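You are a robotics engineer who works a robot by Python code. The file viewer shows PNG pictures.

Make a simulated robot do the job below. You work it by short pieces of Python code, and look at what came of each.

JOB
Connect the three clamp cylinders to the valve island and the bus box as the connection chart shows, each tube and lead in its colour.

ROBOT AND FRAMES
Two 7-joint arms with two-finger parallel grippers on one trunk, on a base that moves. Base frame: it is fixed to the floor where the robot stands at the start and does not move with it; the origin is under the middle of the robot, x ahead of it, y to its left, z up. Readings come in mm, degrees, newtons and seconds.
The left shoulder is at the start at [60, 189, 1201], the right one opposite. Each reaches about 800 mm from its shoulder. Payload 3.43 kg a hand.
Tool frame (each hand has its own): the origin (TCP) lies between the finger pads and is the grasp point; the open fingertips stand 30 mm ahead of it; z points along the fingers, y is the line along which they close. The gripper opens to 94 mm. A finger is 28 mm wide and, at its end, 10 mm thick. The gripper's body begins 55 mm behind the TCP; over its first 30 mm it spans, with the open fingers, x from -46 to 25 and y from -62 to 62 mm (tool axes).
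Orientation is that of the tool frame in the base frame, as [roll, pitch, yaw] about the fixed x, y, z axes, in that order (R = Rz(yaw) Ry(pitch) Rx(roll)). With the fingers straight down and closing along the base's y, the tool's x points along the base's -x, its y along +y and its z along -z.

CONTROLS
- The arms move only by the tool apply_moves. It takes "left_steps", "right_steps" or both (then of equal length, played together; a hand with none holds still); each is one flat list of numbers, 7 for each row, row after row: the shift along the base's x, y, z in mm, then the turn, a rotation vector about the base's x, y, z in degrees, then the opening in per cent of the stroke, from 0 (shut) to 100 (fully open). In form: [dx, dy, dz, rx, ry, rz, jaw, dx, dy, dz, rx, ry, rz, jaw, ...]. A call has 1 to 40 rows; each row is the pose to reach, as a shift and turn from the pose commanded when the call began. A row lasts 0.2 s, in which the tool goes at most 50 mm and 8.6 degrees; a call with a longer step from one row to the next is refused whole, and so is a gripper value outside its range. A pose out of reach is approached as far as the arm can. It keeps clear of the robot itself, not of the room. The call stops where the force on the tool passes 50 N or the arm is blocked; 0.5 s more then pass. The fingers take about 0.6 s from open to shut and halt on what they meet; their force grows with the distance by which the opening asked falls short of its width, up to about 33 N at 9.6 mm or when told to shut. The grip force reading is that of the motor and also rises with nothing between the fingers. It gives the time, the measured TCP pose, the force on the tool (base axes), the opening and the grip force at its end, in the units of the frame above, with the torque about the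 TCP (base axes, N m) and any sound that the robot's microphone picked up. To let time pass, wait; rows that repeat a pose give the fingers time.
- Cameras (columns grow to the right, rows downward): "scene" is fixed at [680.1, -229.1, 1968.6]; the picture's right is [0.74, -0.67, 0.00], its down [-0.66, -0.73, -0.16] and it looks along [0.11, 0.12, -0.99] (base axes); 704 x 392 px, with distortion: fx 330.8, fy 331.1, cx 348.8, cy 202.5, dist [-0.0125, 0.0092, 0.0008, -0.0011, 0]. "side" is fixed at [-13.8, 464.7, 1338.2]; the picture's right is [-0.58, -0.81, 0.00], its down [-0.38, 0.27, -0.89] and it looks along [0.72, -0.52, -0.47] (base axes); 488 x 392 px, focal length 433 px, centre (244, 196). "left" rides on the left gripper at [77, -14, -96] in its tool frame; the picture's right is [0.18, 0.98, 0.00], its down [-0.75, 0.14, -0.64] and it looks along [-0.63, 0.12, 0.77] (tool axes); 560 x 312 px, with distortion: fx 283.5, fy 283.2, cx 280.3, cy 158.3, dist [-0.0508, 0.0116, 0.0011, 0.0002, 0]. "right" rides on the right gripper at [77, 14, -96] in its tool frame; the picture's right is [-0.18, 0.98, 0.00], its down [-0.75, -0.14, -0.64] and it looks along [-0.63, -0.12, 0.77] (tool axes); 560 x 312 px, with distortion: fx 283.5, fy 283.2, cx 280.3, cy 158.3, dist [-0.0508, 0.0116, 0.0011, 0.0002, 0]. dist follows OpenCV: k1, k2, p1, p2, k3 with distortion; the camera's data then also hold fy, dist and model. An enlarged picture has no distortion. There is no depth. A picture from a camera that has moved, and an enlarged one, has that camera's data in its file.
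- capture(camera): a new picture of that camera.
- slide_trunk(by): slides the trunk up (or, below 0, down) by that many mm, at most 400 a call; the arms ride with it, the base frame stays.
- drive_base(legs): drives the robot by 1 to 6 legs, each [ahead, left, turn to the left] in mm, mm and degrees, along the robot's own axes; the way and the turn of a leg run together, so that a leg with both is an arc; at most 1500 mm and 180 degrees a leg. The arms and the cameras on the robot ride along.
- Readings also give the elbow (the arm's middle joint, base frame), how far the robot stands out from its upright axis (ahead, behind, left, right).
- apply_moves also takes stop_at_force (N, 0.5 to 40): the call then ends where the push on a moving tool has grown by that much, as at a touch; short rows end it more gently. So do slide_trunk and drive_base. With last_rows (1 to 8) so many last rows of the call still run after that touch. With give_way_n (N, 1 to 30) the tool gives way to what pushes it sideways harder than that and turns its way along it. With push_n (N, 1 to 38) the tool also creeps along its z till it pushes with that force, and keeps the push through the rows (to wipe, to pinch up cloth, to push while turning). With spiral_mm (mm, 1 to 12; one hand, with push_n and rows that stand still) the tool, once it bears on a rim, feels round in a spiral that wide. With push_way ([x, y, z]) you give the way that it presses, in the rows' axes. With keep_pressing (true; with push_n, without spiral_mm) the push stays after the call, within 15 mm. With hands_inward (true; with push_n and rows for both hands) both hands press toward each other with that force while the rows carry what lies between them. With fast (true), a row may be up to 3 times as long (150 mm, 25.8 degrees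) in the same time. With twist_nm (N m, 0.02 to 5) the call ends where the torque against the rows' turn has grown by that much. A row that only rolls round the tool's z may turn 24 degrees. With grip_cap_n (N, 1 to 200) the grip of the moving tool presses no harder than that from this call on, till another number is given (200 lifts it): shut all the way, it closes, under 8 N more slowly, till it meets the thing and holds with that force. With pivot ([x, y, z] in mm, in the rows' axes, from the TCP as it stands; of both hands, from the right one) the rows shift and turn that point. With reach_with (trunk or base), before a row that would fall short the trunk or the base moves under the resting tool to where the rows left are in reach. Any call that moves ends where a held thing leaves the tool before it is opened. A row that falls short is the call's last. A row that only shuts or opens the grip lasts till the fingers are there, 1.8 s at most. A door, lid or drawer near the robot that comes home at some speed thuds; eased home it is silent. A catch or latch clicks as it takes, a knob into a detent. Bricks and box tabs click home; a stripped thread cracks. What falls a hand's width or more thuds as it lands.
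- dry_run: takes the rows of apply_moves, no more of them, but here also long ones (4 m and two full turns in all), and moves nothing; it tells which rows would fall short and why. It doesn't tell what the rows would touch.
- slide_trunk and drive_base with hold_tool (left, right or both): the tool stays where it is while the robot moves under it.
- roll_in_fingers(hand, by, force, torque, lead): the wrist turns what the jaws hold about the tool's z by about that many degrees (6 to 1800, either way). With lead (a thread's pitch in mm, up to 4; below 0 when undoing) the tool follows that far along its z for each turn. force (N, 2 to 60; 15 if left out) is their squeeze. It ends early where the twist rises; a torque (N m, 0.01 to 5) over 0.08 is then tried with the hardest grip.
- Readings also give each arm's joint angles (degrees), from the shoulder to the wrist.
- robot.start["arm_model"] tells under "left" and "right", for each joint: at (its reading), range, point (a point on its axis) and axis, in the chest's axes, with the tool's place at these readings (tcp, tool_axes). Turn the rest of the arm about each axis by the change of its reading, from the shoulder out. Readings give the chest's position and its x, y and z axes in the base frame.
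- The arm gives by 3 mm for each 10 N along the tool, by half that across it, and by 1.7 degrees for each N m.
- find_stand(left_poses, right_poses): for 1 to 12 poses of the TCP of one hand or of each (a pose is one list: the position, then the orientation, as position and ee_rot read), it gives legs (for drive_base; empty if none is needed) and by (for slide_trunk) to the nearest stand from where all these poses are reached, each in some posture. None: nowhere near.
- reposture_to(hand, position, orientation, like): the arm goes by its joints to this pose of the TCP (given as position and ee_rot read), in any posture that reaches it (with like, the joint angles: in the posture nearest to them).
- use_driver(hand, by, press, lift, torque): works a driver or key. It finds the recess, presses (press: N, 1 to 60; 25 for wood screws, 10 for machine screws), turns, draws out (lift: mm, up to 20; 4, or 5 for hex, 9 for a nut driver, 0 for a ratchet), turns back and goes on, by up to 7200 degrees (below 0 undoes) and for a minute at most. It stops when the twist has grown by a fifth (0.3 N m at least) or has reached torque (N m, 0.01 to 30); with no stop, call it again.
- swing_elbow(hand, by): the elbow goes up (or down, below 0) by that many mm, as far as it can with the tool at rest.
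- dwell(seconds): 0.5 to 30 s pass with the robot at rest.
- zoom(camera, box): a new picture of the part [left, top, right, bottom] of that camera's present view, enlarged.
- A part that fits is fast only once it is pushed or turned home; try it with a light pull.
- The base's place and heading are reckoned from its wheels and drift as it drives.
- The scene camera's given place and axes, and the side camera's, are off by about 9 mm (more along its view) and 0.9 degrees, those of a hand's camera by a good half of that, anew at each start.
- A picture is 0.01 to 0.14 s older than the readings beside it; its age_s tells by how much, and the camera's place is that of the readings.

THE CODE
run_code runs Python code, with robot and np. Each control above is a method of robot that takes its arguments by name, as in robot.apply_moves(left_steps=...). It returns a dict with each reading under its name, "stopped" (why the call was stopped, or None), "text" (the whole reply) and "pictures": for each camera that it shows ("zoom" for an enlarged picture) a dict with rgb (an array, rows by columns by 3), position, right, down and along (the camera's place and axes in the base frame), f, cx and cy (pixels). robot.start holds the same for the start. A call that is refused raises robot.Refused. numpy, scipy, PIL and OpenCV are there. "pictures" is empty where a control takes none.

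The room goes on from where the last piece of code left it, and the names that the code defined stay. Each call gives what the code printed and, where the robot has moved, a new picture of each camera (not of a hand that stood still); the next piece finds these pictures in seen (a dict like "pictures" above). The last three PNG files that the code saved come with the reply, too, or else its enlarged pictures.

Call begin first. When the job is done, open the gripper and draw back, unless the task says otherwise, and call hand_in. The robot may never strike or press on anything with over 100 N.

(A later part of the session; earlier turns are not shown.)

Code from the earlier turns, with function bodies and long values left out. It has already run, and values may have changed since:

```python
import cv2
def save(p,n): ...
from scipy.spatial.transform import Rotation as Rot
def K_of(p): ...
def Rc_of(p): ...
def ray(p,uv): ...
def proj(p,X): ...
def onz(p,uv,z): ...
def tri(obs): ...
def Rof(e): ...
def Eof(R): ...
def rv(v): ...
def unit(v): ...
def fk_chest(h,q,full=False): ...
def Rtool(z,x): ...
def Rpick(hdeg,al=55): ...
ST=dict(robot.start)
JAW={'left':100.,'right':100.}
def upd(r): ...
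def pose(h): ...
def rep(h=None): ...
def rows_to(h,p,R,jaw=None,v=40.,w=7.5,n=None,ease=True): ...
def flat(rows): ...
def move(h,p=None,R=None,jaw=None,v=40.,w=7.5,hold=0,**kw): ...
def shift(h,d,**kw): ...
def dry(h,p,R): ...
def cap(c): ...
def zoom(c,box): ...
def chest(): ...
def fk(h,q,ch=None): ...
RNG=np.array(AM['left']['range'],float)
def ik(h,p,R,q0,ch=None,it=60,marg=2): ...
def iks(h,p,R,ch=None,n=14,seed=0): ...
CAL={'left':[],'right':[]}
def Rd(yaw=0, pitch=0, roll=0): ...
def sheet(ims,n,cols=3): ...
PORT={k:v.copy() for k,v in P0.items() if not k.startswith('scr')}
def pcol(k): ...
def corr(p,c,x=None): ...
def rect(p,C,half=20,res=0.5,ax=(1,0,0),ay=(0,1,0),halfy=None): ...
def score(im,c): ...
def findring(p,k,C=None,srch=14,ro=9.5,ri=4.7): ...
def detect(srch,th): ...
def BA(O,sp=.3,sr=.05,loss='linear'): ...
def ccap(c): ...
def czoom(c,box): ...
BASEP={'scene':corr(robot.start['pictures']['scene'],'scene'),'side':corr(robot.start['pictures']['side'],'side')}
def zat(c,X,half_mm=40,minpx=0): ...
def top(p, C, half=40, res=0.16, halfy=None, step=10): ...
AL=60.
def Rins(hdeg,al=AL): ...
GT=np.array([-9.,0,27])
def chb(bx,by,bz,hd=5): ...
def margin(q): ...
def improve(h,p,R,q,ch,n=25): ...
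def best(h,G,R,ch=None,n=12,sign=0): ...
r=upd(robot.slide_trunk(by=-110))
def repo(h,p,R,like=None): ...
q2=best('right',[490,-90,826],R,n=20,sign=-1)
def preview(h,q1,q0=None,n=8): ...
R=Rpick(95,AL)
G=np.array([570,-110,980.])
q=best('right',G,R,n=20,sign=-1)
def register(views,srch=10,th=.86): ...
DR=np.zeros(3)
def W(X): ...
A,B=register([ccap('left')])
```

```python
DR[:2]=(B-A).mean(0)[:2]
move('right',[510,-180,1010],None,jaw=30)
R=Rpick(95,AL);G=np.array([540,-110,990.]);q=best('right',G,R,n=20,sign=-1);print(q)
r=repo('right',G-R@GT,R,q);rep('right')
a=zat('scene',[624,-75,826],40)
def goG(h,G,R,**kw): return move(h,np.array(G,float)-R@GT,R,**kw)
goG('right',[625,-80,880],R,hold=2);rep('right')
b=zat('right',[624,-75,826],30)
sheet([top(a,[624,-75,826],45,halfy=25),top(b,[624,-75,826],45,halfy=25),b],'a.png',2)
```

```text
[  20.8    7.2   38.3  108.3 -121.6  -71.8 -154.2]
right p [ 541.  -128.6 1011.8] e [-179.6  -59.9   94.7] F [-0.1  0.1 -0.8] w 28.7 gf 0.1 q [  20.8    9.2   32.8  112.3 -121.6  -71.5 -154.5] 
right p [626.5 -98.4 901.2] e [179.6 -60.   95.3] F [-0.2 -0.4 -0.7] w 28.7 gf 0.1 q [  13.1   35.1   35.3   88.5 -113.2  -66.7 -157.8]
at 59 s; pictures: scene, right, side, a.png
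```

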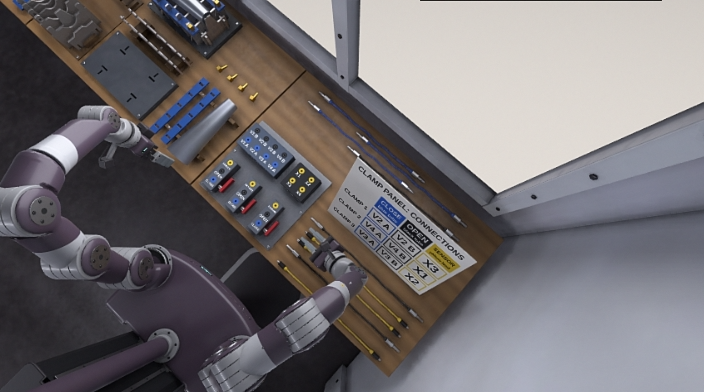

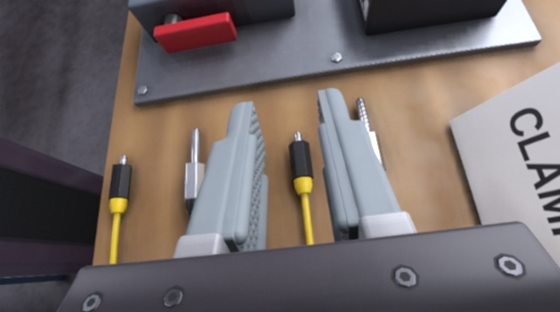

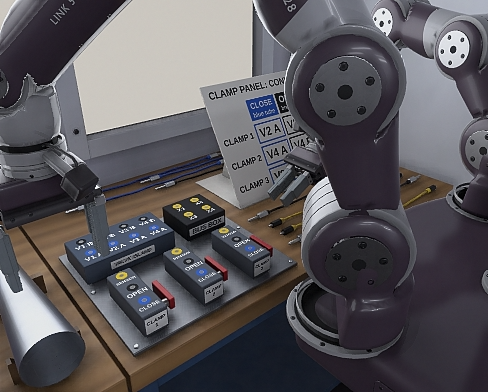

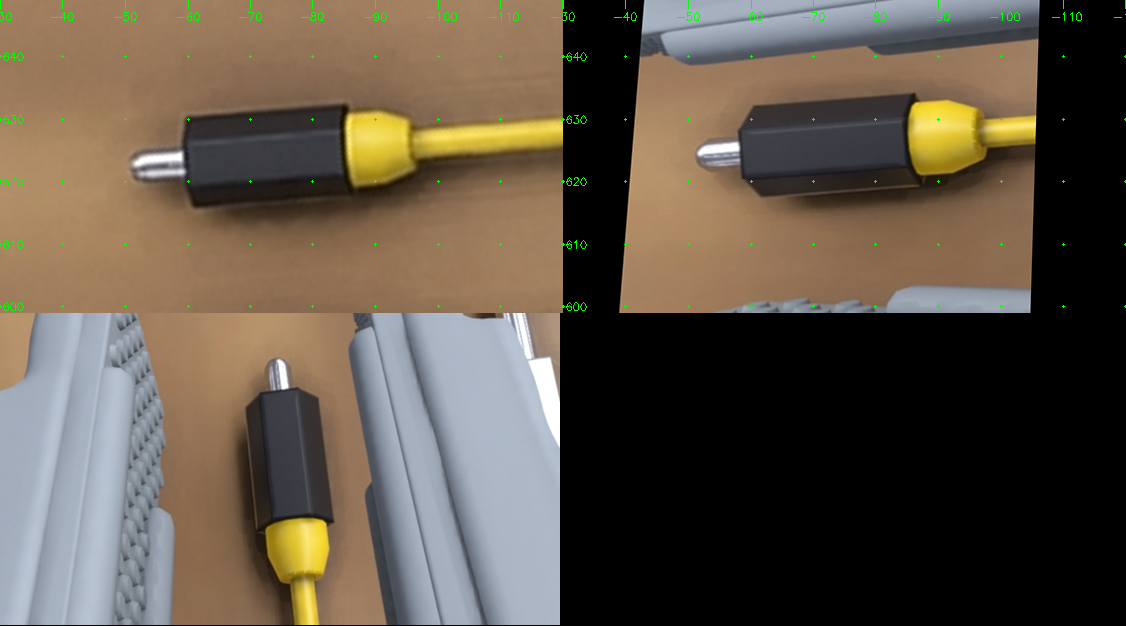

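```python
def Gnow(h): p,R=pose(h); return p+R@GT
def touch(h,d,step=.7,F=2.5):
    d=np.array(d,float);n=min(40,int(np.ceil(np.linalg.norm(d)/step)))
    rows=[list(d*(i+1)/n)+[0,0,0,JAW[h]] for i in range(n)]
    return upd(robot.apply_moves(**{h+'_steps':flat(rows)},stop_at_force=F))
tip=np.array([624.3,-51.3,826]);hd=94.6;dv_=np.array([np.cos(np.radians(hd)),np.sin(np.radians(hd)),0])
G=tip-26*dv_;R=Rpick(hd,AL)
goG('right',G+[0,0,8],R,v=15,hold=1);rep('right');print(G,Gnow('right'))
r=touch('right',[0,0,-14]);print(r['text']);print(Gnow('right'))
b=zat('right',G,30);sheet([b,zat('scene',G,40)],'a.png',2)
```

```text
right p [629.8 -97.9 853.9] e [179.8 -60.1  94.6] F [-0.2  0.2  0.3] w 28.7 gf 0.0 q [  12.9   42.6   36.8   83.2 -111.1  -65.2 -161.4] 
[626.4 -77.2 826. ] [628.4 -79.  832.6]
time: 64.0
left_position: [466.3, 399.1, 1041.6]
left_ee_rot: [-179.7, 0.0, -174.9]
left_contact_force: [-0.3, -0.6, 0.0]
left_moment: [0.04, -0.01, -0.03]
left_gripper_width: 94.4
left_grip_force: 0.1
left_joint angles: [41.2, 10.3, 7.0, 112.0, 0.2, 50.8, -41.1]
left_elbow: [304.1, 231.0, 1388.4]
right_position: [629.1, -96.6, 847.3]
right_ee_rot: [179.9, -60.0, 94.6]
right_contact_force: [0.4, -0.5, -0.6]
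right_moment: [-0.01, 0.0, 0.01]
right_gripper_width: 28.7
right_grip_force: 0.1
right_joint angles: [12.7, 43.7, 37.2, 82.5, -110.6, -64.8, -162.2]
right_elbow: [531.1, -260.2, 1198.5]
right joints allow a turn about the tool's z of: [340.0, -10.0]
trunk travel left (down, up): [-666.0, 324.0]
robot x, y, heading: [189.7, -41.4, 4.9]
stands out: [484.0, 260.0, 475.0, 326.0]
chest position: [187.0, -37.8, 1093.9]
chest axes: [[0.9962, 0.0865, -0.0014], [-0.0865, 0.9962, -0.0004], [0.0014, 0.0005, 1.0]]
stopped in row 14 (right hand): the force on the tool changed by as much as was asked; the commanded pose now lies on the row's line, as far along as the tool got
[627.6 -77.8 826. ]
at 64 s; pictures: scene, right, side, a.png
```

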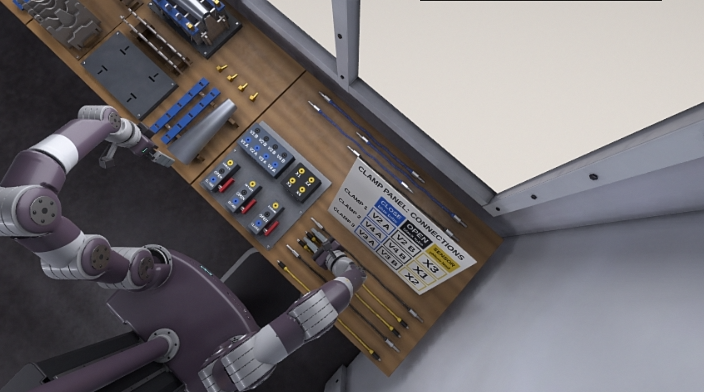

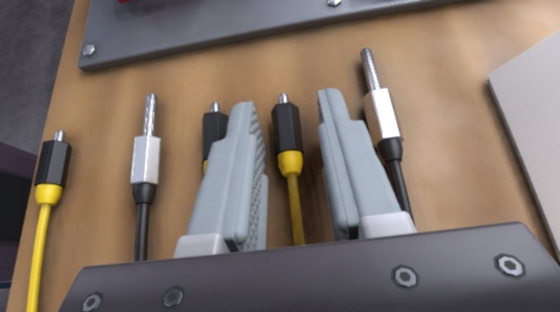

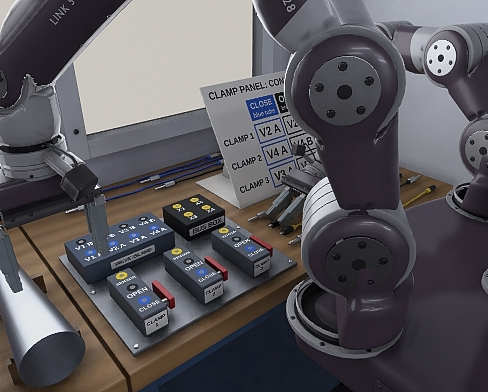

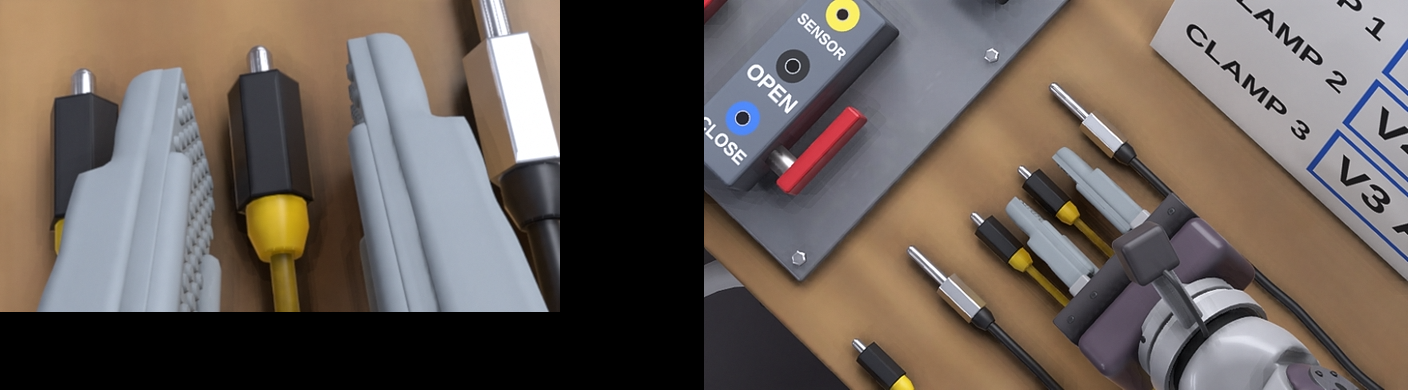

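```python
MOUNT={}
for h in('left','right'):
    ps=np.array([p['tcp'][1].T@(p['position']-p['tcp'][0]) for p in CAL[h]])
    Rm=Rot.from_matrix([p['tcp'][1].T@Rc_of(p) for p in CAL[h]]).mean().as_matrix()
    print(h,ps.mean(0),ps.std(0),Rm.T*100)
    s=1 if h=='right' else -1
    al=unit([-.63,-.1178*s,.7672]);al=unit(np.array([-0.631,-0.118*s,0.7667]));ri=unit([-0.1835*s,.983,0]);ri=unit(ri-al*(ri@al))
    MOUNT[h]=(np.array([76.7,14.35*s,-96.]),np.array([ri,np.cross(al,ri),al]).T); print(np.degrees(Rot.from_matrix(MOUNT[h][1].T@Rm).as_rotvec())*10)
FINE={}
def fine_from(h,p):
    U,_,Vt=np.linalg.svd(Rc_of(p));R=U@Vt@MOUNT[h][1].T; return np.array(p['position'])-R@MOUNT[h][0],R
def upd(r):
    for k,v in r.items():
        if k!='pictures': ST[k]=v
    for h in('left','right'):
        if h in r.get('pictures',{}): FINE[h]=fine_from(h,r['pictures'][h])
        else: FINE.pop(h,None)
    return r
def pose(h):
    if h not in FINE: FINE[h]=fine_from(h,robot.capture(camera=h)['pictures'][h])
    return FINE[h][0].copy(),FINE[h][1].copy()
print(Gnow('right'))
def grip(h,j,n=1,**kw):
    r=upd(robot.apply_moves(**{h+'_steps':[0,0,0,0,0,0,j]*n},**kw));JAW[h]=j;return r
r=grip('right',0,2);rep('right');print(Gnow('right'))
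for i in range(3):
    shift('right',[0,0,4]);print(Gnow('right'),ST['right_position'])
shift('right',[0,0,30],v=15);rep('right');print(Gnow('right'))
G=Gnow('right');sheet([zat('right',G,25),zat('scene',G,40)],'a.png',2)
```

```text
left [ 76.5 -14.4 -95.9] [0.6 0.8 0.7] [[ 18.4  98.3   0. ]
 [-75.4  14.1 -64.2]
 [-63.1  11.8  76.7]]
[ 0.1 -0.  -0.3]
right [ 76.8  14.5 -96.1] [0.7 0.6 0.8] [[-18.5  98.3  -0. ]
 [-75.3 -14.2 -64.2]
 [-63.1 -11.9  76.7]]
[-0.  -0.3  0.6]
[627.2 -78.6 825.5]
right p [629.3 -97.  847.5] e [180.  -60.   94.5] F [0.5 0.1 1.3] w 13.5 gf 32.4 q [  12.8   43.7   37.1   82.5 -110.7  -64.8 -162. ] 
[627.4 -78.9 825.7]
[626.8 -78.6 829.9] [628.8, -96.4, 852.3]
[626.8 -78.2 833.6] [627.7, -97.2, 855.0]
[628.1 -78.8 837.9] [629.2, -98.5, 858.5]
right p [629.3 -97.7 888.7] e [180.  -60.   94.5] F [ 0.6  0.  -0.4] w 13.5 gf 33.8 q [  12.8   36.9   36.2   86.8 -112.2  -66.  -158.6] 
[626.7 -79.5 867.3]
at 67 s; pictures: scene, right, side, a.png
```

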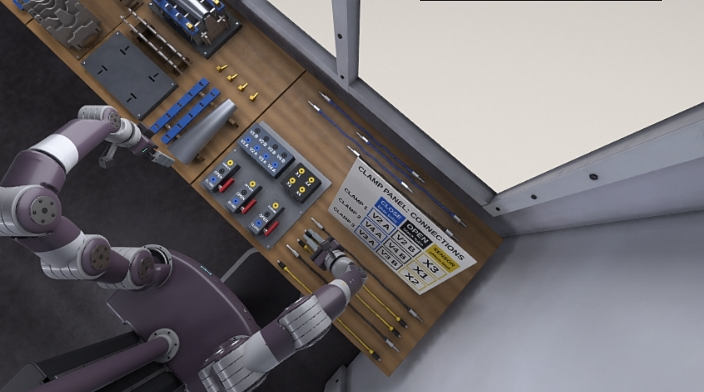

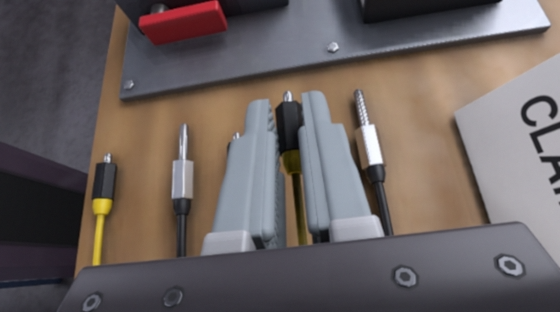

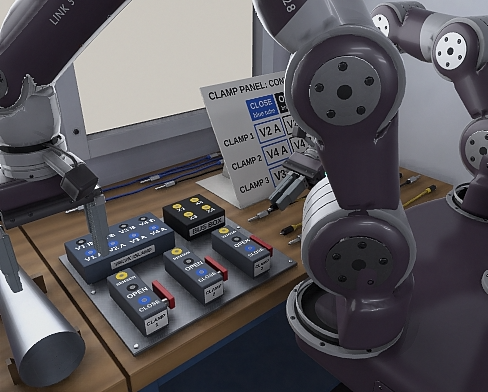

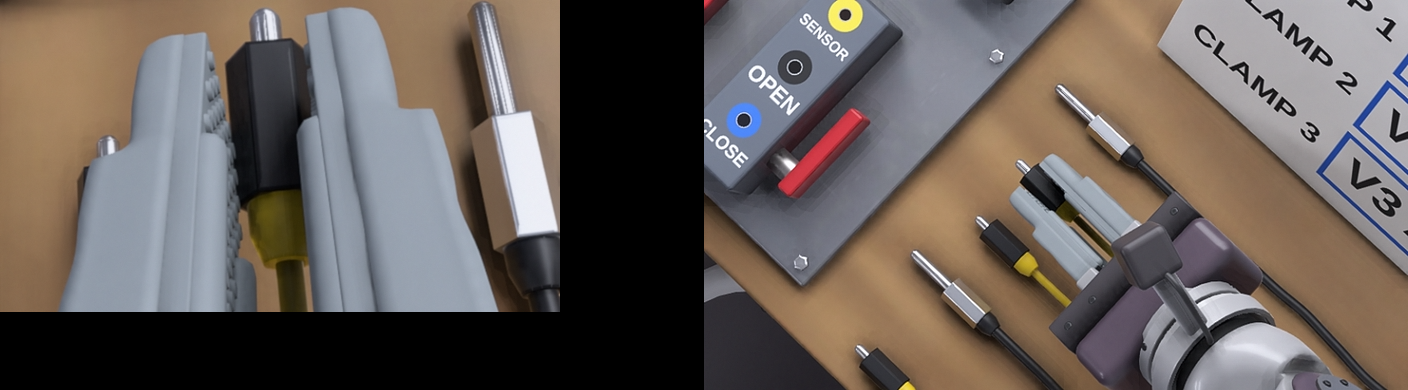

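```python
def pose(h):
    if h not in FINE: FINE[h]=fine_from(h,robot.capture(camera=h)['pictures'][h])
    R=Rot.from_matrix([FINE[h][1],Rof(ST[h+'_ee_rot'])]).mean().as_matrix()
    return (FINE[h][0]+np.array(ST[h+'_position']))/2,R
def trunk(z):
    r=upd(robot.slide_trunk(by=float(z-ST['chest position'][2])))
    if r['stopped']: print('STOPPED',r['stopped'])
    return r
goG('right',[610,-130,980],Rpick(95,AL),v=25)
trunk(1390);rep()
q=best('right',[600,-30,1230],Rins(185),n=20,sign=-1);print(q);preview('right',q)
```

```text
left p [ 467.9  400.2 1335.6] e [-179.7    0.  -174.9] F [-0.2 -0.8  0.2] w 94.4 gf 0.1 q [ 41.2  10.5   6.7 112.1   0.2  50.8 -41.1] 
right p [ 612.4 -149.1 1297.6] e [-179.5  -60.3   94.6] F [-0.1 -0.1  0. ] w 13.5 gf 33.2 q [  20.9   21.1   30.6   95.6 -123.2  -75.5 -148.4] 
[-35.    7.3  27.2 121.1  86.6 -16.7 -55.3]
0.0 tip [ 607. -123. 1284.] cam [ 613. -194. 1413.] wrist [ 625. -326. 1401.] z [-1.  9. -5.]
0.12 tip [ 681.  -69. 1316.] cam [ 669. -157. 1434.] wrist [ 624. -279. 1405.] z [ 2.  9. -4.]
0.25 tip [ 740.  -45. 1344.] cam [ 711. -148. 1446.] wrist [ 617. -234. 1408.] z [ 5.  8. -3.]
0.38 tip [ 778.  -44. 1356.] cam [ 730. -157. 1438.] wrist [ 604. -192. 1412.] z [ 7.  6. -2.]
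0.5 tip [ 789.  -55. 1349.] cam [ 718. -169. 1410.] wrist [ 586. -153. 1415.] z [ 9.  4. -3.]
0.62 tip [ 772.  -67. 1323.] cam [ 676. -169. 1369.] wrist [ 563. -118. 1418.] z [ 9.  2. -4.]
0.75 tip [ 729.  -70. 1287.] cam [ 611. -148. 1328.] wrist [ 537.  -87. 1421.] z [ 8.  1. -6.]
0.88 tip [ 666.  -58. 1250.] cam [ 535. -103. 1300.] wrist [ 508.  -61. 1424.] z [ 7.  0. -7.]
1.0 tip [ 594.  -31. 1223.] cam [ 464.  -42. 1294.] wrist [ 477.  -41. 1426.] z [ 5.  0. -9.]
at 73 s; pictures: scene, right, left, side
```

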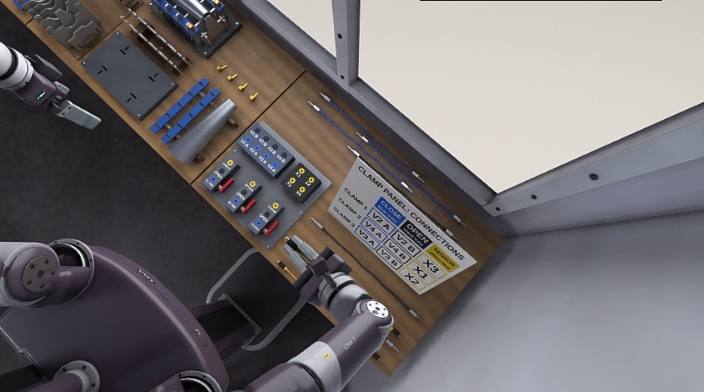

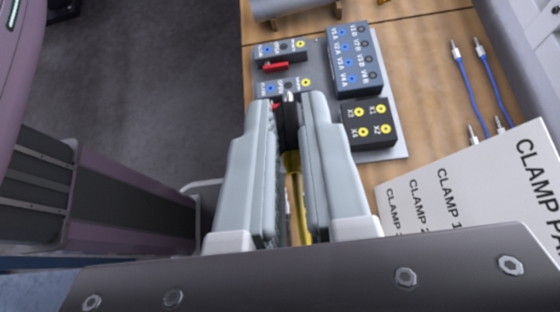

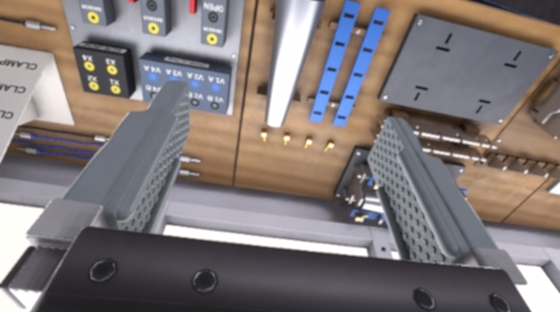

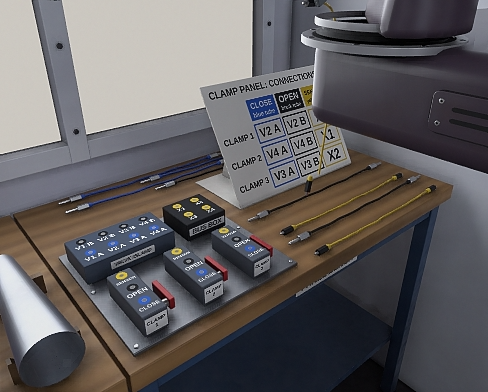

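```python
q0=np.array(ST['right_joint angles']);qm=(q0+q)/2;Tm,Rm=fk('right',qm)
pm=np.array([690,-80,1320.])-Rm@GT;qm2,ok=ik('right',pm,Rm,qm);print(qm2,ok)
repo('right',pm,Rm,qm2);rep('right')
R=Rins(185);repo('right',np.array([600,-30,1250])-R@GT,R,q);rep('right')
r=upd(robot.dwell(seconds=2))
```

```text
[  -4.4    3.7   37.9  125.4  -17.9  -61.1 -106.7] True
right p [ 671.8  -98.4 1331.6] e [-107.7  -20.1  -58. ] F [0.3 0.3 0. ] w 13.5 gf 32.9 q [  -4.2    2.2   40.9  123.9  -18.1  -61.1 -106.8] 
right p [ 579.5  -32.4 1269. ] e [-180.    30.1 -174.8] F [0.1 0.  0.3] w 13.5 gf 33.1 q [-35.2   4.4  28.9 120.2  93.8 -16.8 -62.6]
at 88 s; pictures: scene, right, side
```

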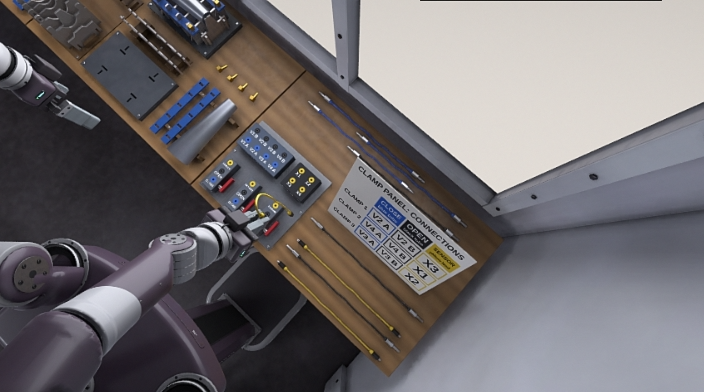

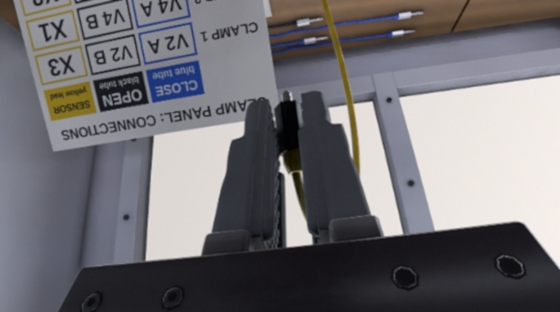

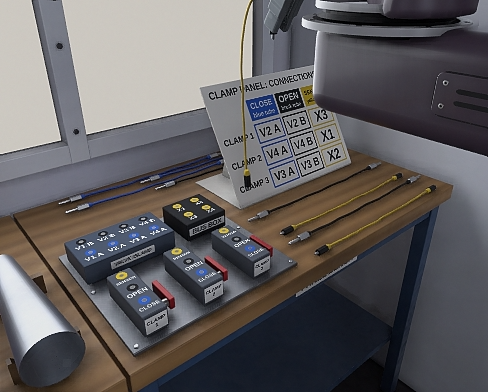

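```python
X,e=tri([(BASEP['side'],(247,182)),(BASEP['scene'],(291,212))]);print(X,e)
X=X+[DR[0],DR[1],0]
for hd in (95,120,140):
    print(hd,best('left',X,Rins(hd),n=16,sign=1),best('left',X,Rins(hd),n=16,sign=-1))
for k in('X2','V2B'):
  for hd in (95,120,140):
    ch=(np.array([187,-38,1200.]),chest()[1])
    print(k,hd,best('left',PORT[k]+[0,0,20],Rins(hd),ch,n=16,sign=1),best('left',PORT[k]+[0,0,20],Rins(hd),ch,n=16,sign=-1))
sheet([zat('side',X,30),zat('scene',X,30)],'a.png',2)
```

```text
[634.    3.1 947.6] [2.5, 2.5]
95 [  -8.9   61.9   48.7   50.5   67.2   32.3 -143.3] [  -8.9   68.1   32.7   65.  -105.6  -30.8   28.3]
120 [ -12.1   49.9   70.    44.7   98.5   23.7 -148.1] [-12.1  64.3  34.8  76.9 -58.7 -27.7   6.7]
140 [ -17.7   43.4   82.2   39.8  132.9   18.1 -158.3] [-17.8  63.3  35.3  83.3 -25.7 -31.6  -1.7]
X2 95 [  -2.    73.4   -3.9   69.8   42.1   48.  -118.7] [  -2.    64.5   16.4   56.  -139.3  -49.9   63.4]
X2 120 [  -3.7   54.8   20.7   72.7   60.    30.3 -113.9] [  -3.7   52.8   25.1   69.4 -121.2  -30.8   67.5]
X2 140 [  -7.3   44.8   34.3   73.    79.4   18.1 -112.7] [ -7.3  45.3  33.   74.  -99.5 -18.   66.2]
V2B 95 None [  21.    78.9    1.1   47.6 -149.6  -67.2   53.4]
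V2B 120 [  21.9   70.6   -3.    75.3   44.9   44.9 -121.5] [  21.9   60.6   19.4   60.2 -137.   -46.9   61.2]
V2B 140 [  20.6   53.7   21.6   73.8   59.6   31.8 -117.7] [  20.6   51.5   26.5   70.2 -121.8  -32.3   63.8]
at 92 s; pictures: a.png
```

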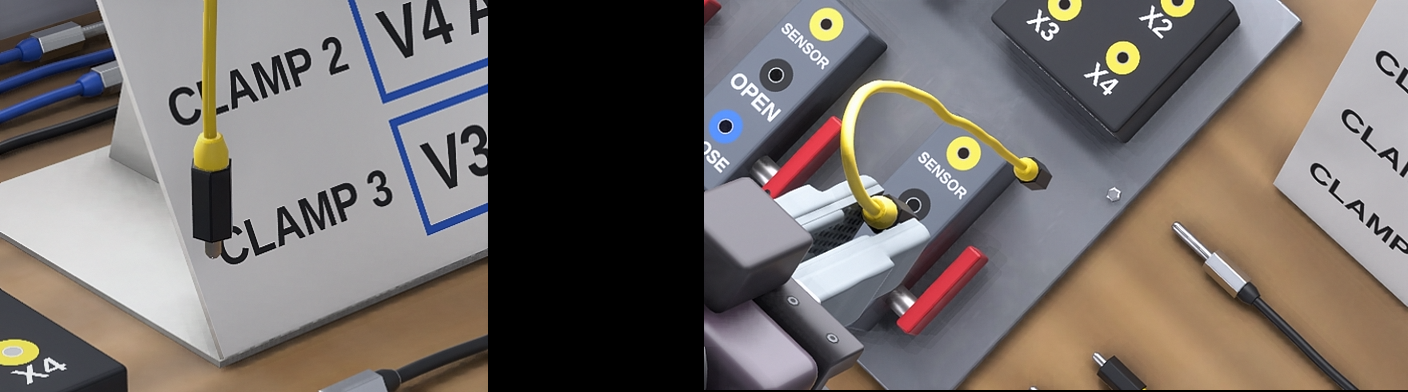

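```python
def hv(hd): return np.array([np.cos(np.radians(hd)),np.sin(np.radians(hd)),0])
shift('right',[0,0,25],v=10);X=X+[0,0,25]
HL=105
R=Rins(HL)
goG('left',[600,220,1130],R,jaw=45);rep('left')
goG('left',X+70*hv(HL)+45*hv(HL+90)+[0,0,10],R,hold=2);rep('left');v1=zat('left',X,32)
goG('left',X+70*hv(HL)-45*hv(HL+90)+[0,0,10],R,hold=2);rep('left');v2=zat('left',X,32)
v3=zat('side',X,32)
sheet([v1,v2,v3],'a.png',3)
```

```text
left p [ 594.1  238.9 1148.6] e [-179.8   30.   105.1] F [0.6 0.4 0.4] w 42.5 gf 0.1 q [  23.7   31.6   37.4   87.5   46.8   41.7 -144.3] 
left p [ 567.2   83.5 1003.8] e [179.8  30.2 104.7] F [ 0.4  0.5 -0.6] w 42.5 gf 0.1 q [   0.1   36.6   72.1   62.2   84.6   29.8 -162.4] 
left p [ 654.2  100.5 1000.2] e [179.8  29.9 105.1] F [-0.1 -0.6  0.3] w 42.5 gf 0.0 q [   1.6   53.5   50.7   55.8   66.    32.7 -142.1]
at 99 s; pictures: scene, right, left, side, a.png
```

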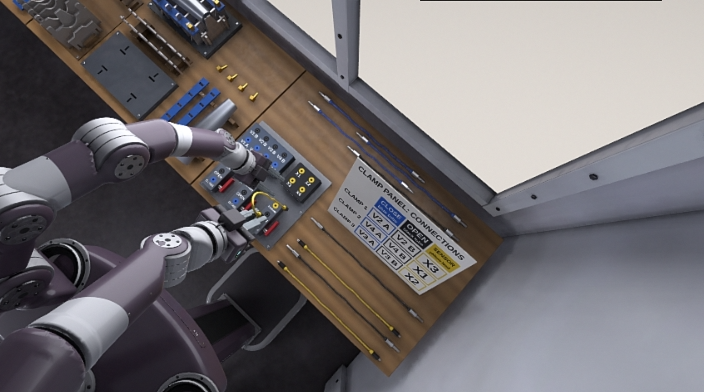

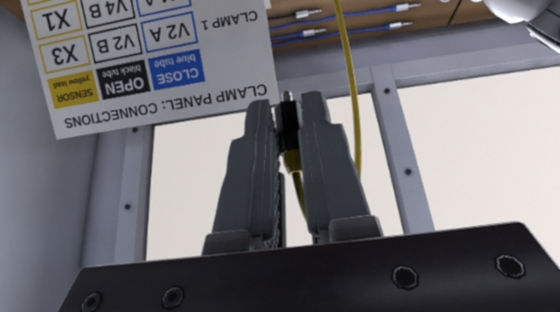

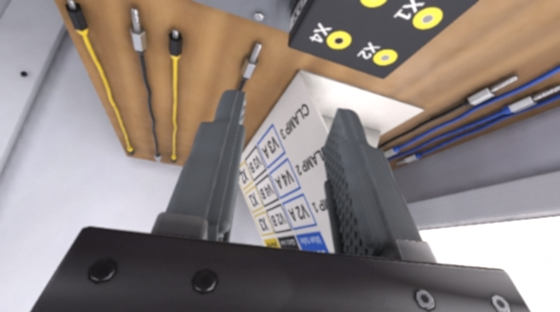

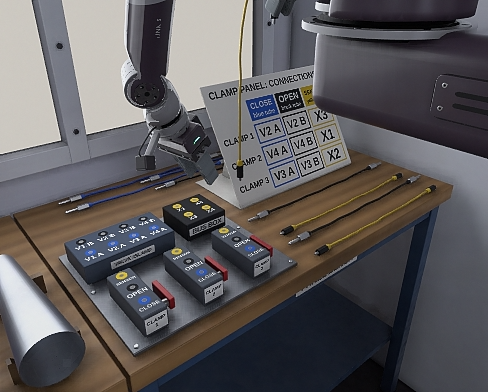

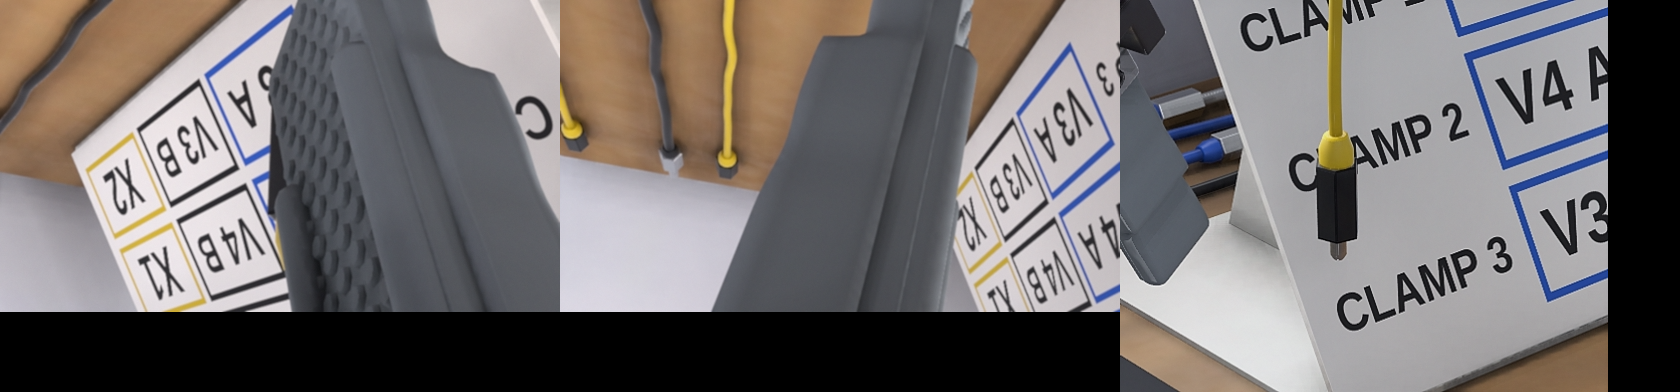

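```python
goG('left',X+45*hv(HL)+[0,0,10],R,hold=2);rep('left')
def zw(c,X,half=32):
    # fixed cameras: picture expressed in the odometry frame
    if c in BASEP:
        Xw=np.array(X,float)-[DR[0],DR[1],0]; p=zat(c,Xw,half); Rz=rv([0,0,DR[2]])
        p['position']=W(p['position'])
        for k in('right','down','along'): p[k]=Rz@p[k]
        return p
    return zat(c,X,half)
def show(vs,n='a.png',cols=3,S=(420,400)):
    # crop each view to a tile S around its focus; remember the offsets for clicks
    global TILES; TILES=[];ims=[]
    for k,(p,X) in enumerate(vs):
        uv=proj(p,X)[0];H,Wd=p['rgb'].shape[:2];sc_=S[1]/H
        im=cv2.resize(p['rgb'],None,fx=sc_,fy=sc_,interpolation=cv2.INTER_CUBIC)[:S[1]]
        u0=int(np.clip(uv[0]*sc_-S[0]/2,0,im.shape[1]-S[0]));im=im[:,u0:u0+S[0]]
        im=(255*(im/255.)**.75).astype(np.uint8)
        TILES.append((p,sc_,u0-(k%cols)*S[0],-(k//cols)*S[1],(k%cols)*S[0],(k//cols)*S[1],S));ims.append(im)
    sheet(ims,n,cols)
def ck(u,v):
    for p,s,du,dv,x0,y0,S in TILES:
        if x0<=u<x0+S[0] and y0<=v<y0+S[1]: return p,((u+du+.5)/s,(v+dv+.5)/s)
def T3(*uv): return tri([ck(*a) for a in uv])
show([(zw('left',X),X),(zw('side',X),X),(zw('scene',X),X)])
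```

```text
left p [ 618.3   70.  1001. ] e [179.9  29.9 104.7] F [ 0.3  1.2 -0.6] w 42.5 gf 0.1 q [  -2.7   45.6   61.5   57.7   76.5   30.  -150.1]
at 100 s; pictures: scene, left, side, a.png
```

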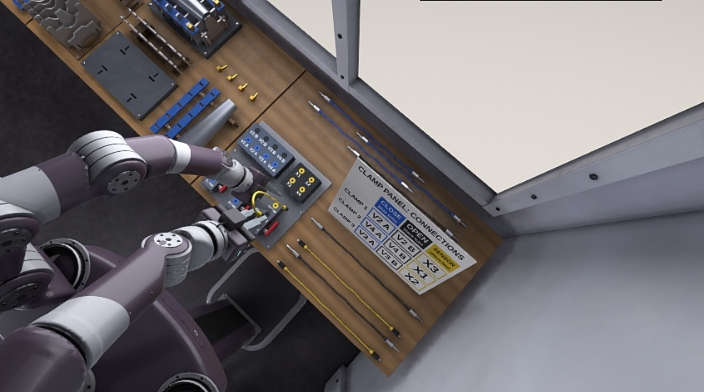

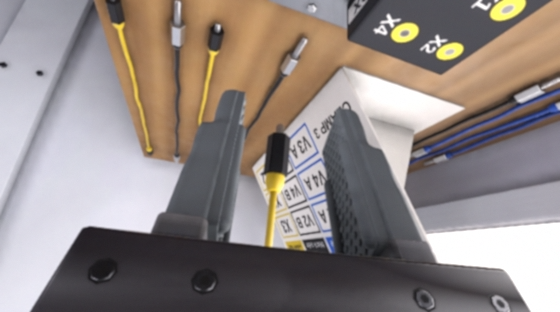

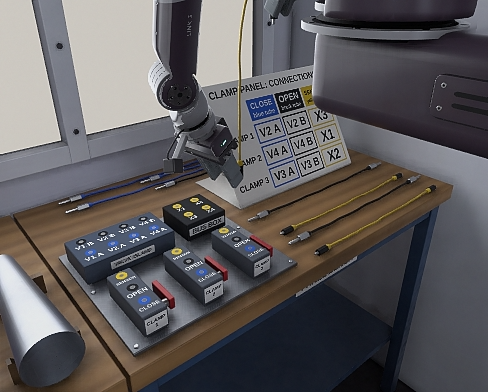

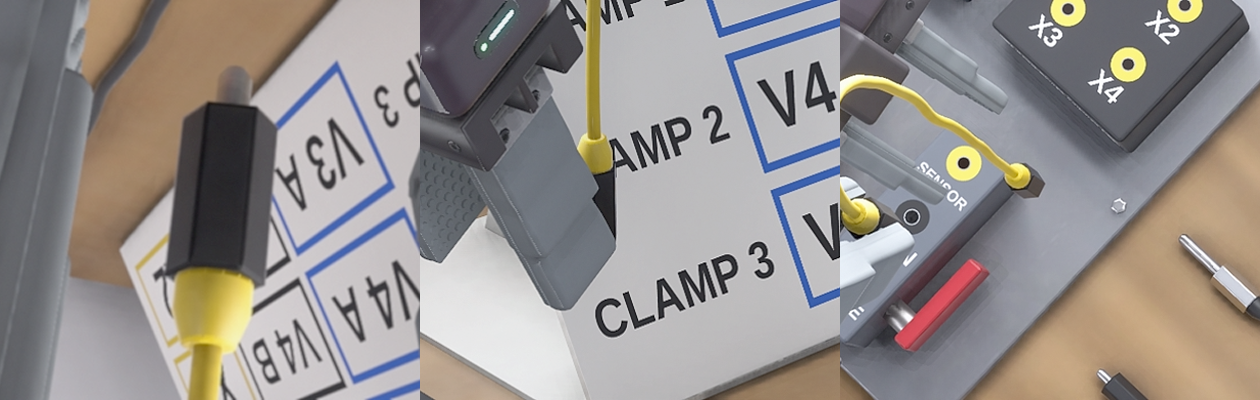

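```python
v3['position']=v3['position']+[DR[0],DR[1],0]
tp,e1=tri([ck(236,67),(v3,(219.5,259))]);bt,e2=tri([ck(207,344),(v3,(216.5,133)),ck(1015,175)]);print(tp,e1,bt,e2,np.linalg.norm(tp-bt),unit(tp-bt)*100)
a_=np.radians(AL);DT=np.array([np.cos(a_),0,np.sin(a_)])
def Ralign(d,R):
    # least turn of R that lays the tool's plug axis on d
    c=np.cross(R@DT,unit(d));s=np.linalg.norm(c)
    return Rot.from_rotvec(c/max(s,1e-9)*np.arcsin(min(1,s))).as_matrix()@R
GH=np.array([-2.,0,30])  # where the plug axis leaves the fingertip face for a grasp in the air
d=unit(tp-bt);R=Ralign(d,Rins(HL))
Gp=tp-(9+11)*d   # 11 mm behind the body's front
def goP(h,X,R,T,**kw): return move(h,np.array(X,float)-R@T,R,**kw)
goP('left',Gp+15*hv(HL),R,GH,v=12,jaw=35);goP('left',Gp,R,GH,v=6,hold=1)
p,Rn=pose('left');print(Gp,p+Rn@GH)
r=grip('left',0,2);rep()
show([(zw('left',Gp,25),Gp),(zw('side',Gp,30),Gp)])
```

```text
[631.2  20.3 956. ] [0.4, 0.4] [ 632.2   19.5 1000.1] [0.8, 0.8, 0.4] 44.10391746569269 [  -2.3    1.9 -100. ]
[631.7  19.9 976. ] [632.4  20.6 975.6]
left p [ 629.3   36.6 1000.6] e [-178.5   28.5  105.6] F [ 0.2 -0.5  0.3] w 13.3 gf 32.6 q [  -8.3   48.9   56.    57.8   73.7   28.7 -141. ] 
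right p [ 578.2  -32.8 1293.3] e [-179.9   30.  -174.9] F [-0.4  0.4 -0.8] w 13.5 gf 33.0 q [-35.3   8.   14.7 127.8 103.7 -17.3 -73. ]
at 103 s; pictures: scene, left, side, a.png
```

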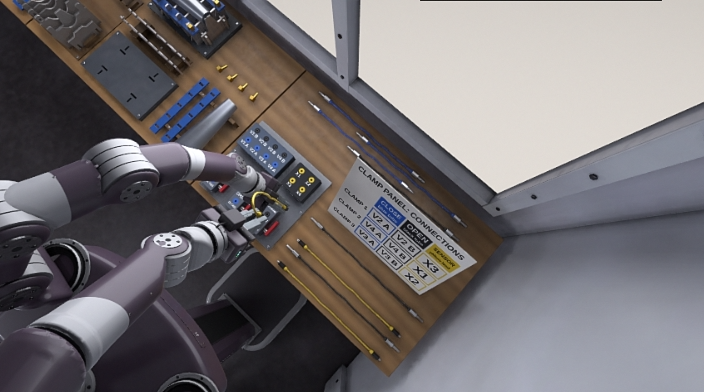

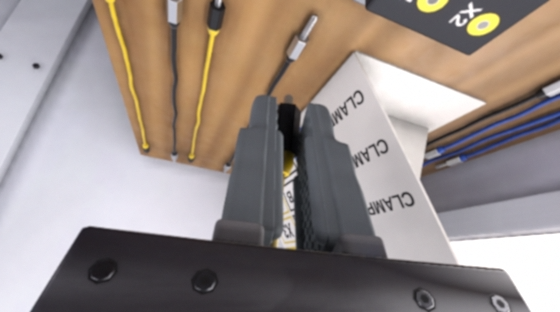

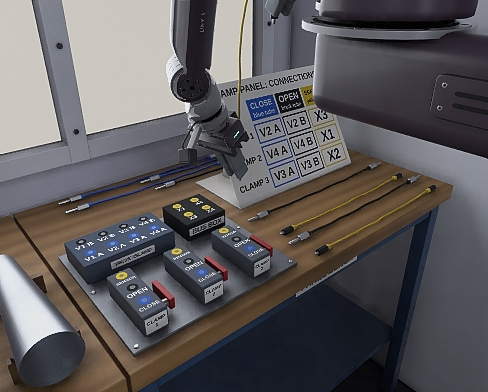

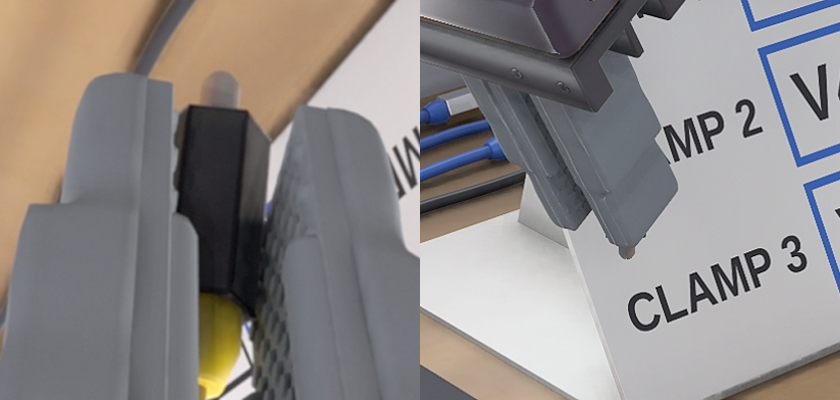

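```python
def both(pl,Rl,pr,Rr,v=30.,w=7.,hold=1,**kw):
    n=max(len(rows_to('left',pl,Rl,v=v,w=w)),len(rows_to('right',pr,Rr,v=v,w=w)))
    a=rows_to('left',pl,Rl,n=n);b=rows_to('right',pr,Rr,n=n)
    r=upd(robot.apply_moves(left_steps=flat(a+[a[-1]]*hold),right_steps=flat(b+[b[-1]]*hold),**kw))
    if r['stopped']: print('STOPPED',r['stopped'])
    return r
def trunk(z,hold=None):
    kw={} if hold is None else dict(hold_tool=hold)
    r=upd(robot.slide_trunk(by=float(z-ST['chest position'][2]),**kw))
    if r['stopped']: print('STOPPED',r['stopped'])
    return r
goG('left',[660,100,1040],Rins(100),v=20)
goG('right',[570,-10,1150],Rins(185),v=25)
trunk(1260,'left');rep()
goG('right',[570,-10,1040],Rins(185),v=25,hold=2);rep()
def inspect(Ltip=22,half=28):
    GL,GR=Gnow('left'),Gnow('right');dz=np.array([0,0,(Ltip-22)/2+2])
    GL=GL-dz;GR=GR-dz
    global INS; INS={h:pose(h) for h in('left','right')}
    show([(zat('left',GL,half),GL),(zat('right',GL,half),GL),(zat('right',GR,half),GR),(zat('left',GR,half),GR)],cols=4,S=(340,440))
inspect()
```

```text
left p [ 657.1  120.7 1060.4] e [179.9  30.  100. ] F [-0.2  0.5 -0.5] w 13.3 gf 33.3 q [   4.4   25.7   42.8   76.4   45.4   44.5 -125.1] 
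right p [ 548.2  -10.7 1041.4] e [-179.9   30.  -174.9] F [ 0.1  0.  -0.4] w 13.5 gf 33.3 q [-42.9   3.3  59.1 102.1  70.  -21.2 -30. ] 
left p [ 657.2  120.8 1060.4] e [179.9  30.  100. ] F [ 0.1  0.5 -0.1] w 13.3 gf 32.8 q [   4.4   25.7   42.8   76.4   45.4   44.5 -125.1] 
right p [ 549.4  -12.6 1059.1] e [ 179.9   29.9 -175.3] F [ 0.6 -0.8  0.7] w 13.5 gf 33.1 q [-42.5   2.8  53.9 106.3  73.4 -20.7 -33.7]
at 110 s; pictures: scene, right, left, side, a.png
```

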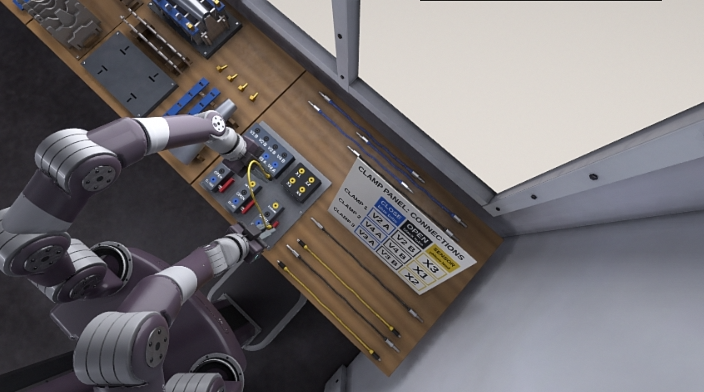

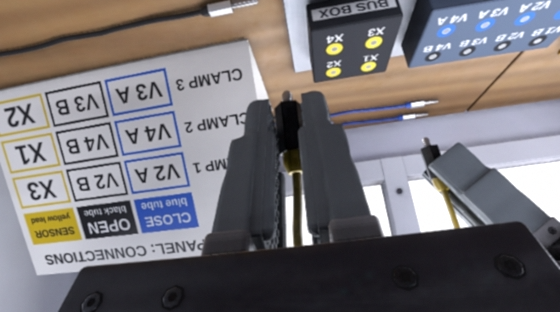

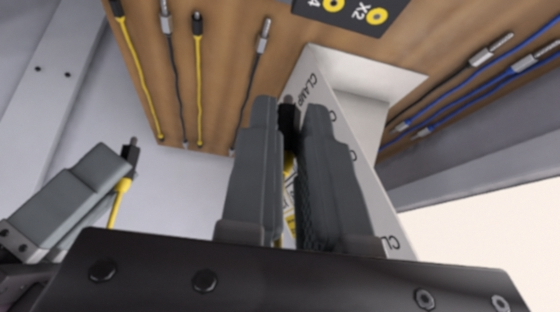

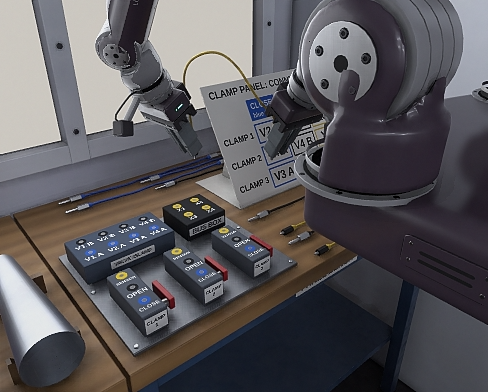

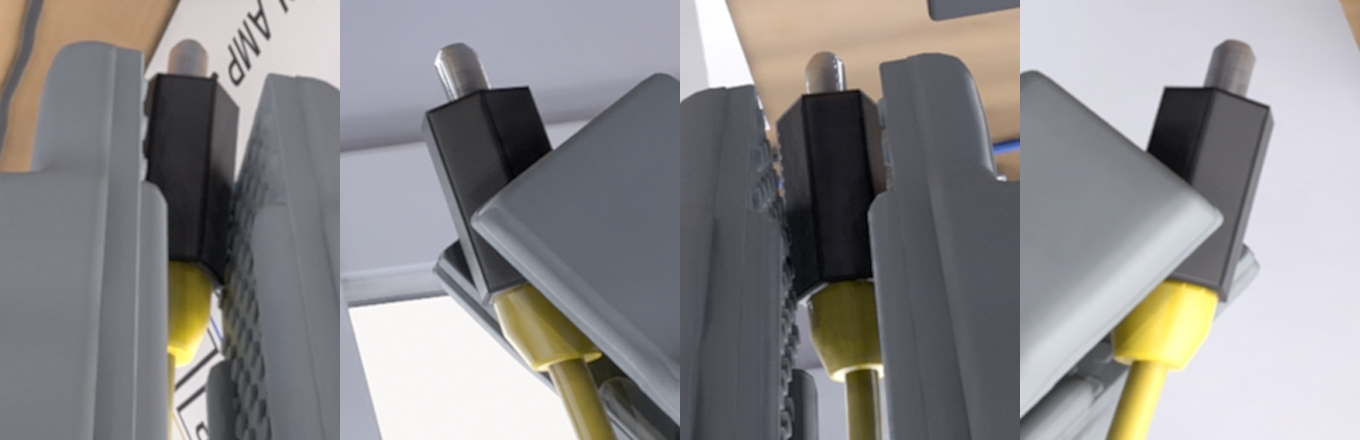

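```python
PL={}
def meas(h,tip_own,tip_x,bt_x,bt_own=None):
    p0,R0=INS[h]
    def onplane(uv,y=0):
        o,v=ray(*ck(*uv));o=R0.T@(o-p0);v=R0.T@v;return o+v*(y-o[1])/v[1]
    t,e=T3(tip_own,tip_x);t=R0.T@(t-p0);t2=onplane(tip_x);b2=onplane(bt_x)
    print(h,'tip tri',t,e,'tip on y=0',t2,'boot on y=0',b2,'len',np.linalg.norm(t2-b2).round(1),'angle from z',np.degrees(np.arctan2(*(t2-b2)[[0,2]])).round(1))
    if bt_own: 
        b,e=T3(bt_own,bt_x);print('  boot tri',R0.T@(b-p0),e)
    PL[h]=(np.array([(t[0]+t2[0])/2,t[1]*.5,(t[2]+t2[2])/2]),unit(t2-b2))
meas('left',(189,42),(453,45),(568,362))
meas('right',(823,54),(1236,42),(1150,362),(861,370))
print('expected left',GH+20*DT,'right',GT+26*DT)
```

```text
left tip tri [ 5.2  0.5 51.6] [0.5, 0.5] tip on y=0 [ 4.4  0.  51.3] boot on y=0 [-16.3   0.   10.9] len 45.4 angle from z 27.2
right tip tri [ 5.4 -0.7 50.5] [0.5, 0.5] tip on y=0 [ 5.5  0.  50.6] boot on y=0 [-17.9   0.   12. ] len 45.2 angle from z 31.2
  boot tri [-18.   -0.7  11.7] [0.4, 0.4]
expected left [ 8.   0.  47.3] right [ 4.   0.  49.5]
at 110 s; pictures: none, as the robot has not moved
```

```python
def Rplug(h,hd):
    R=Rins(hd);d=PL[h][1];c=np.cross(R@d,[0,0,-1.]);s=np.linalg.norm(c)
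    return Rot.from_rotvec(c/max(s,1e-9)*np.arcsin(s)).as_matrix()@R
def tipnow(h): p,R=pose(h);return p+R@PL[h][0]
def gotip(h,X,R,**kw): return move(h,np.array(X,float)-R@PL[h][0],R,**kw)
def seeport(h,k,n=1):
    p=zat(h,W(PORT[k]),35);f=findring(p,k,C=W(PORT[k]),srch=8)
    print(k,'seen',None if f is None else (f[0],f[0]-W(PORT[k]),round(f[2],2)));return p,f
def mark(p,X,col=(0,255,0),r=3):
    q=dict(p);im=p['rgb'].copy()
    for uv in proj(p,X): cv2.circle(im,(int(round((uv[0]-.5)*8)),int(round((uv[1]-.5)*8))),r*8,col,1,cv2.LINE_AA,3)
    q['rgb']=im;return q
k='X2';R=Rplug('left',100);Rr=Rplug('right',185)
both(W(PORT[k])+[0,0,70]-R@PL['left'][0],R,np.array([585,40,985])-Rr@PL['right'][0],Rr)
gotip('left',W(PORT[k])+[0,0,25],R,v=15,hold=1);rep('left')
p,f=seeport('left',k);C=f[0] if f else W(PORT[k])
gotip('left',C+[0,0,4],R,v=8,hold=1);print(tipnow('left')-C)
show([(mark(p,[C]),C),(mark(zw('left',C,20),[C,tipnow('left')]),C),(mark(zw('side',C,20),[C,tipnow('left')]),C),(mark(zw('scene',C,20),[C,tipnow('left')]),C)],cols=4,S=(360,400))
```

```text
left p [752.9  78.7 940.5] e [180.   27.1 100.1] F [ 0.   0.3 -0.7] w 13.3 gf 32.5 q [  -3.1   62.7   28.8   46.8   39.7   44.8 -111.2] 
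X2 seen (array([755.2,  59.2, 870. ]), array([-1.2, -0.6,  0. ]), 0.97)
[-0.  -2.   4.3]
at 114 s; pictures: scene, right, left, side, a.png
```

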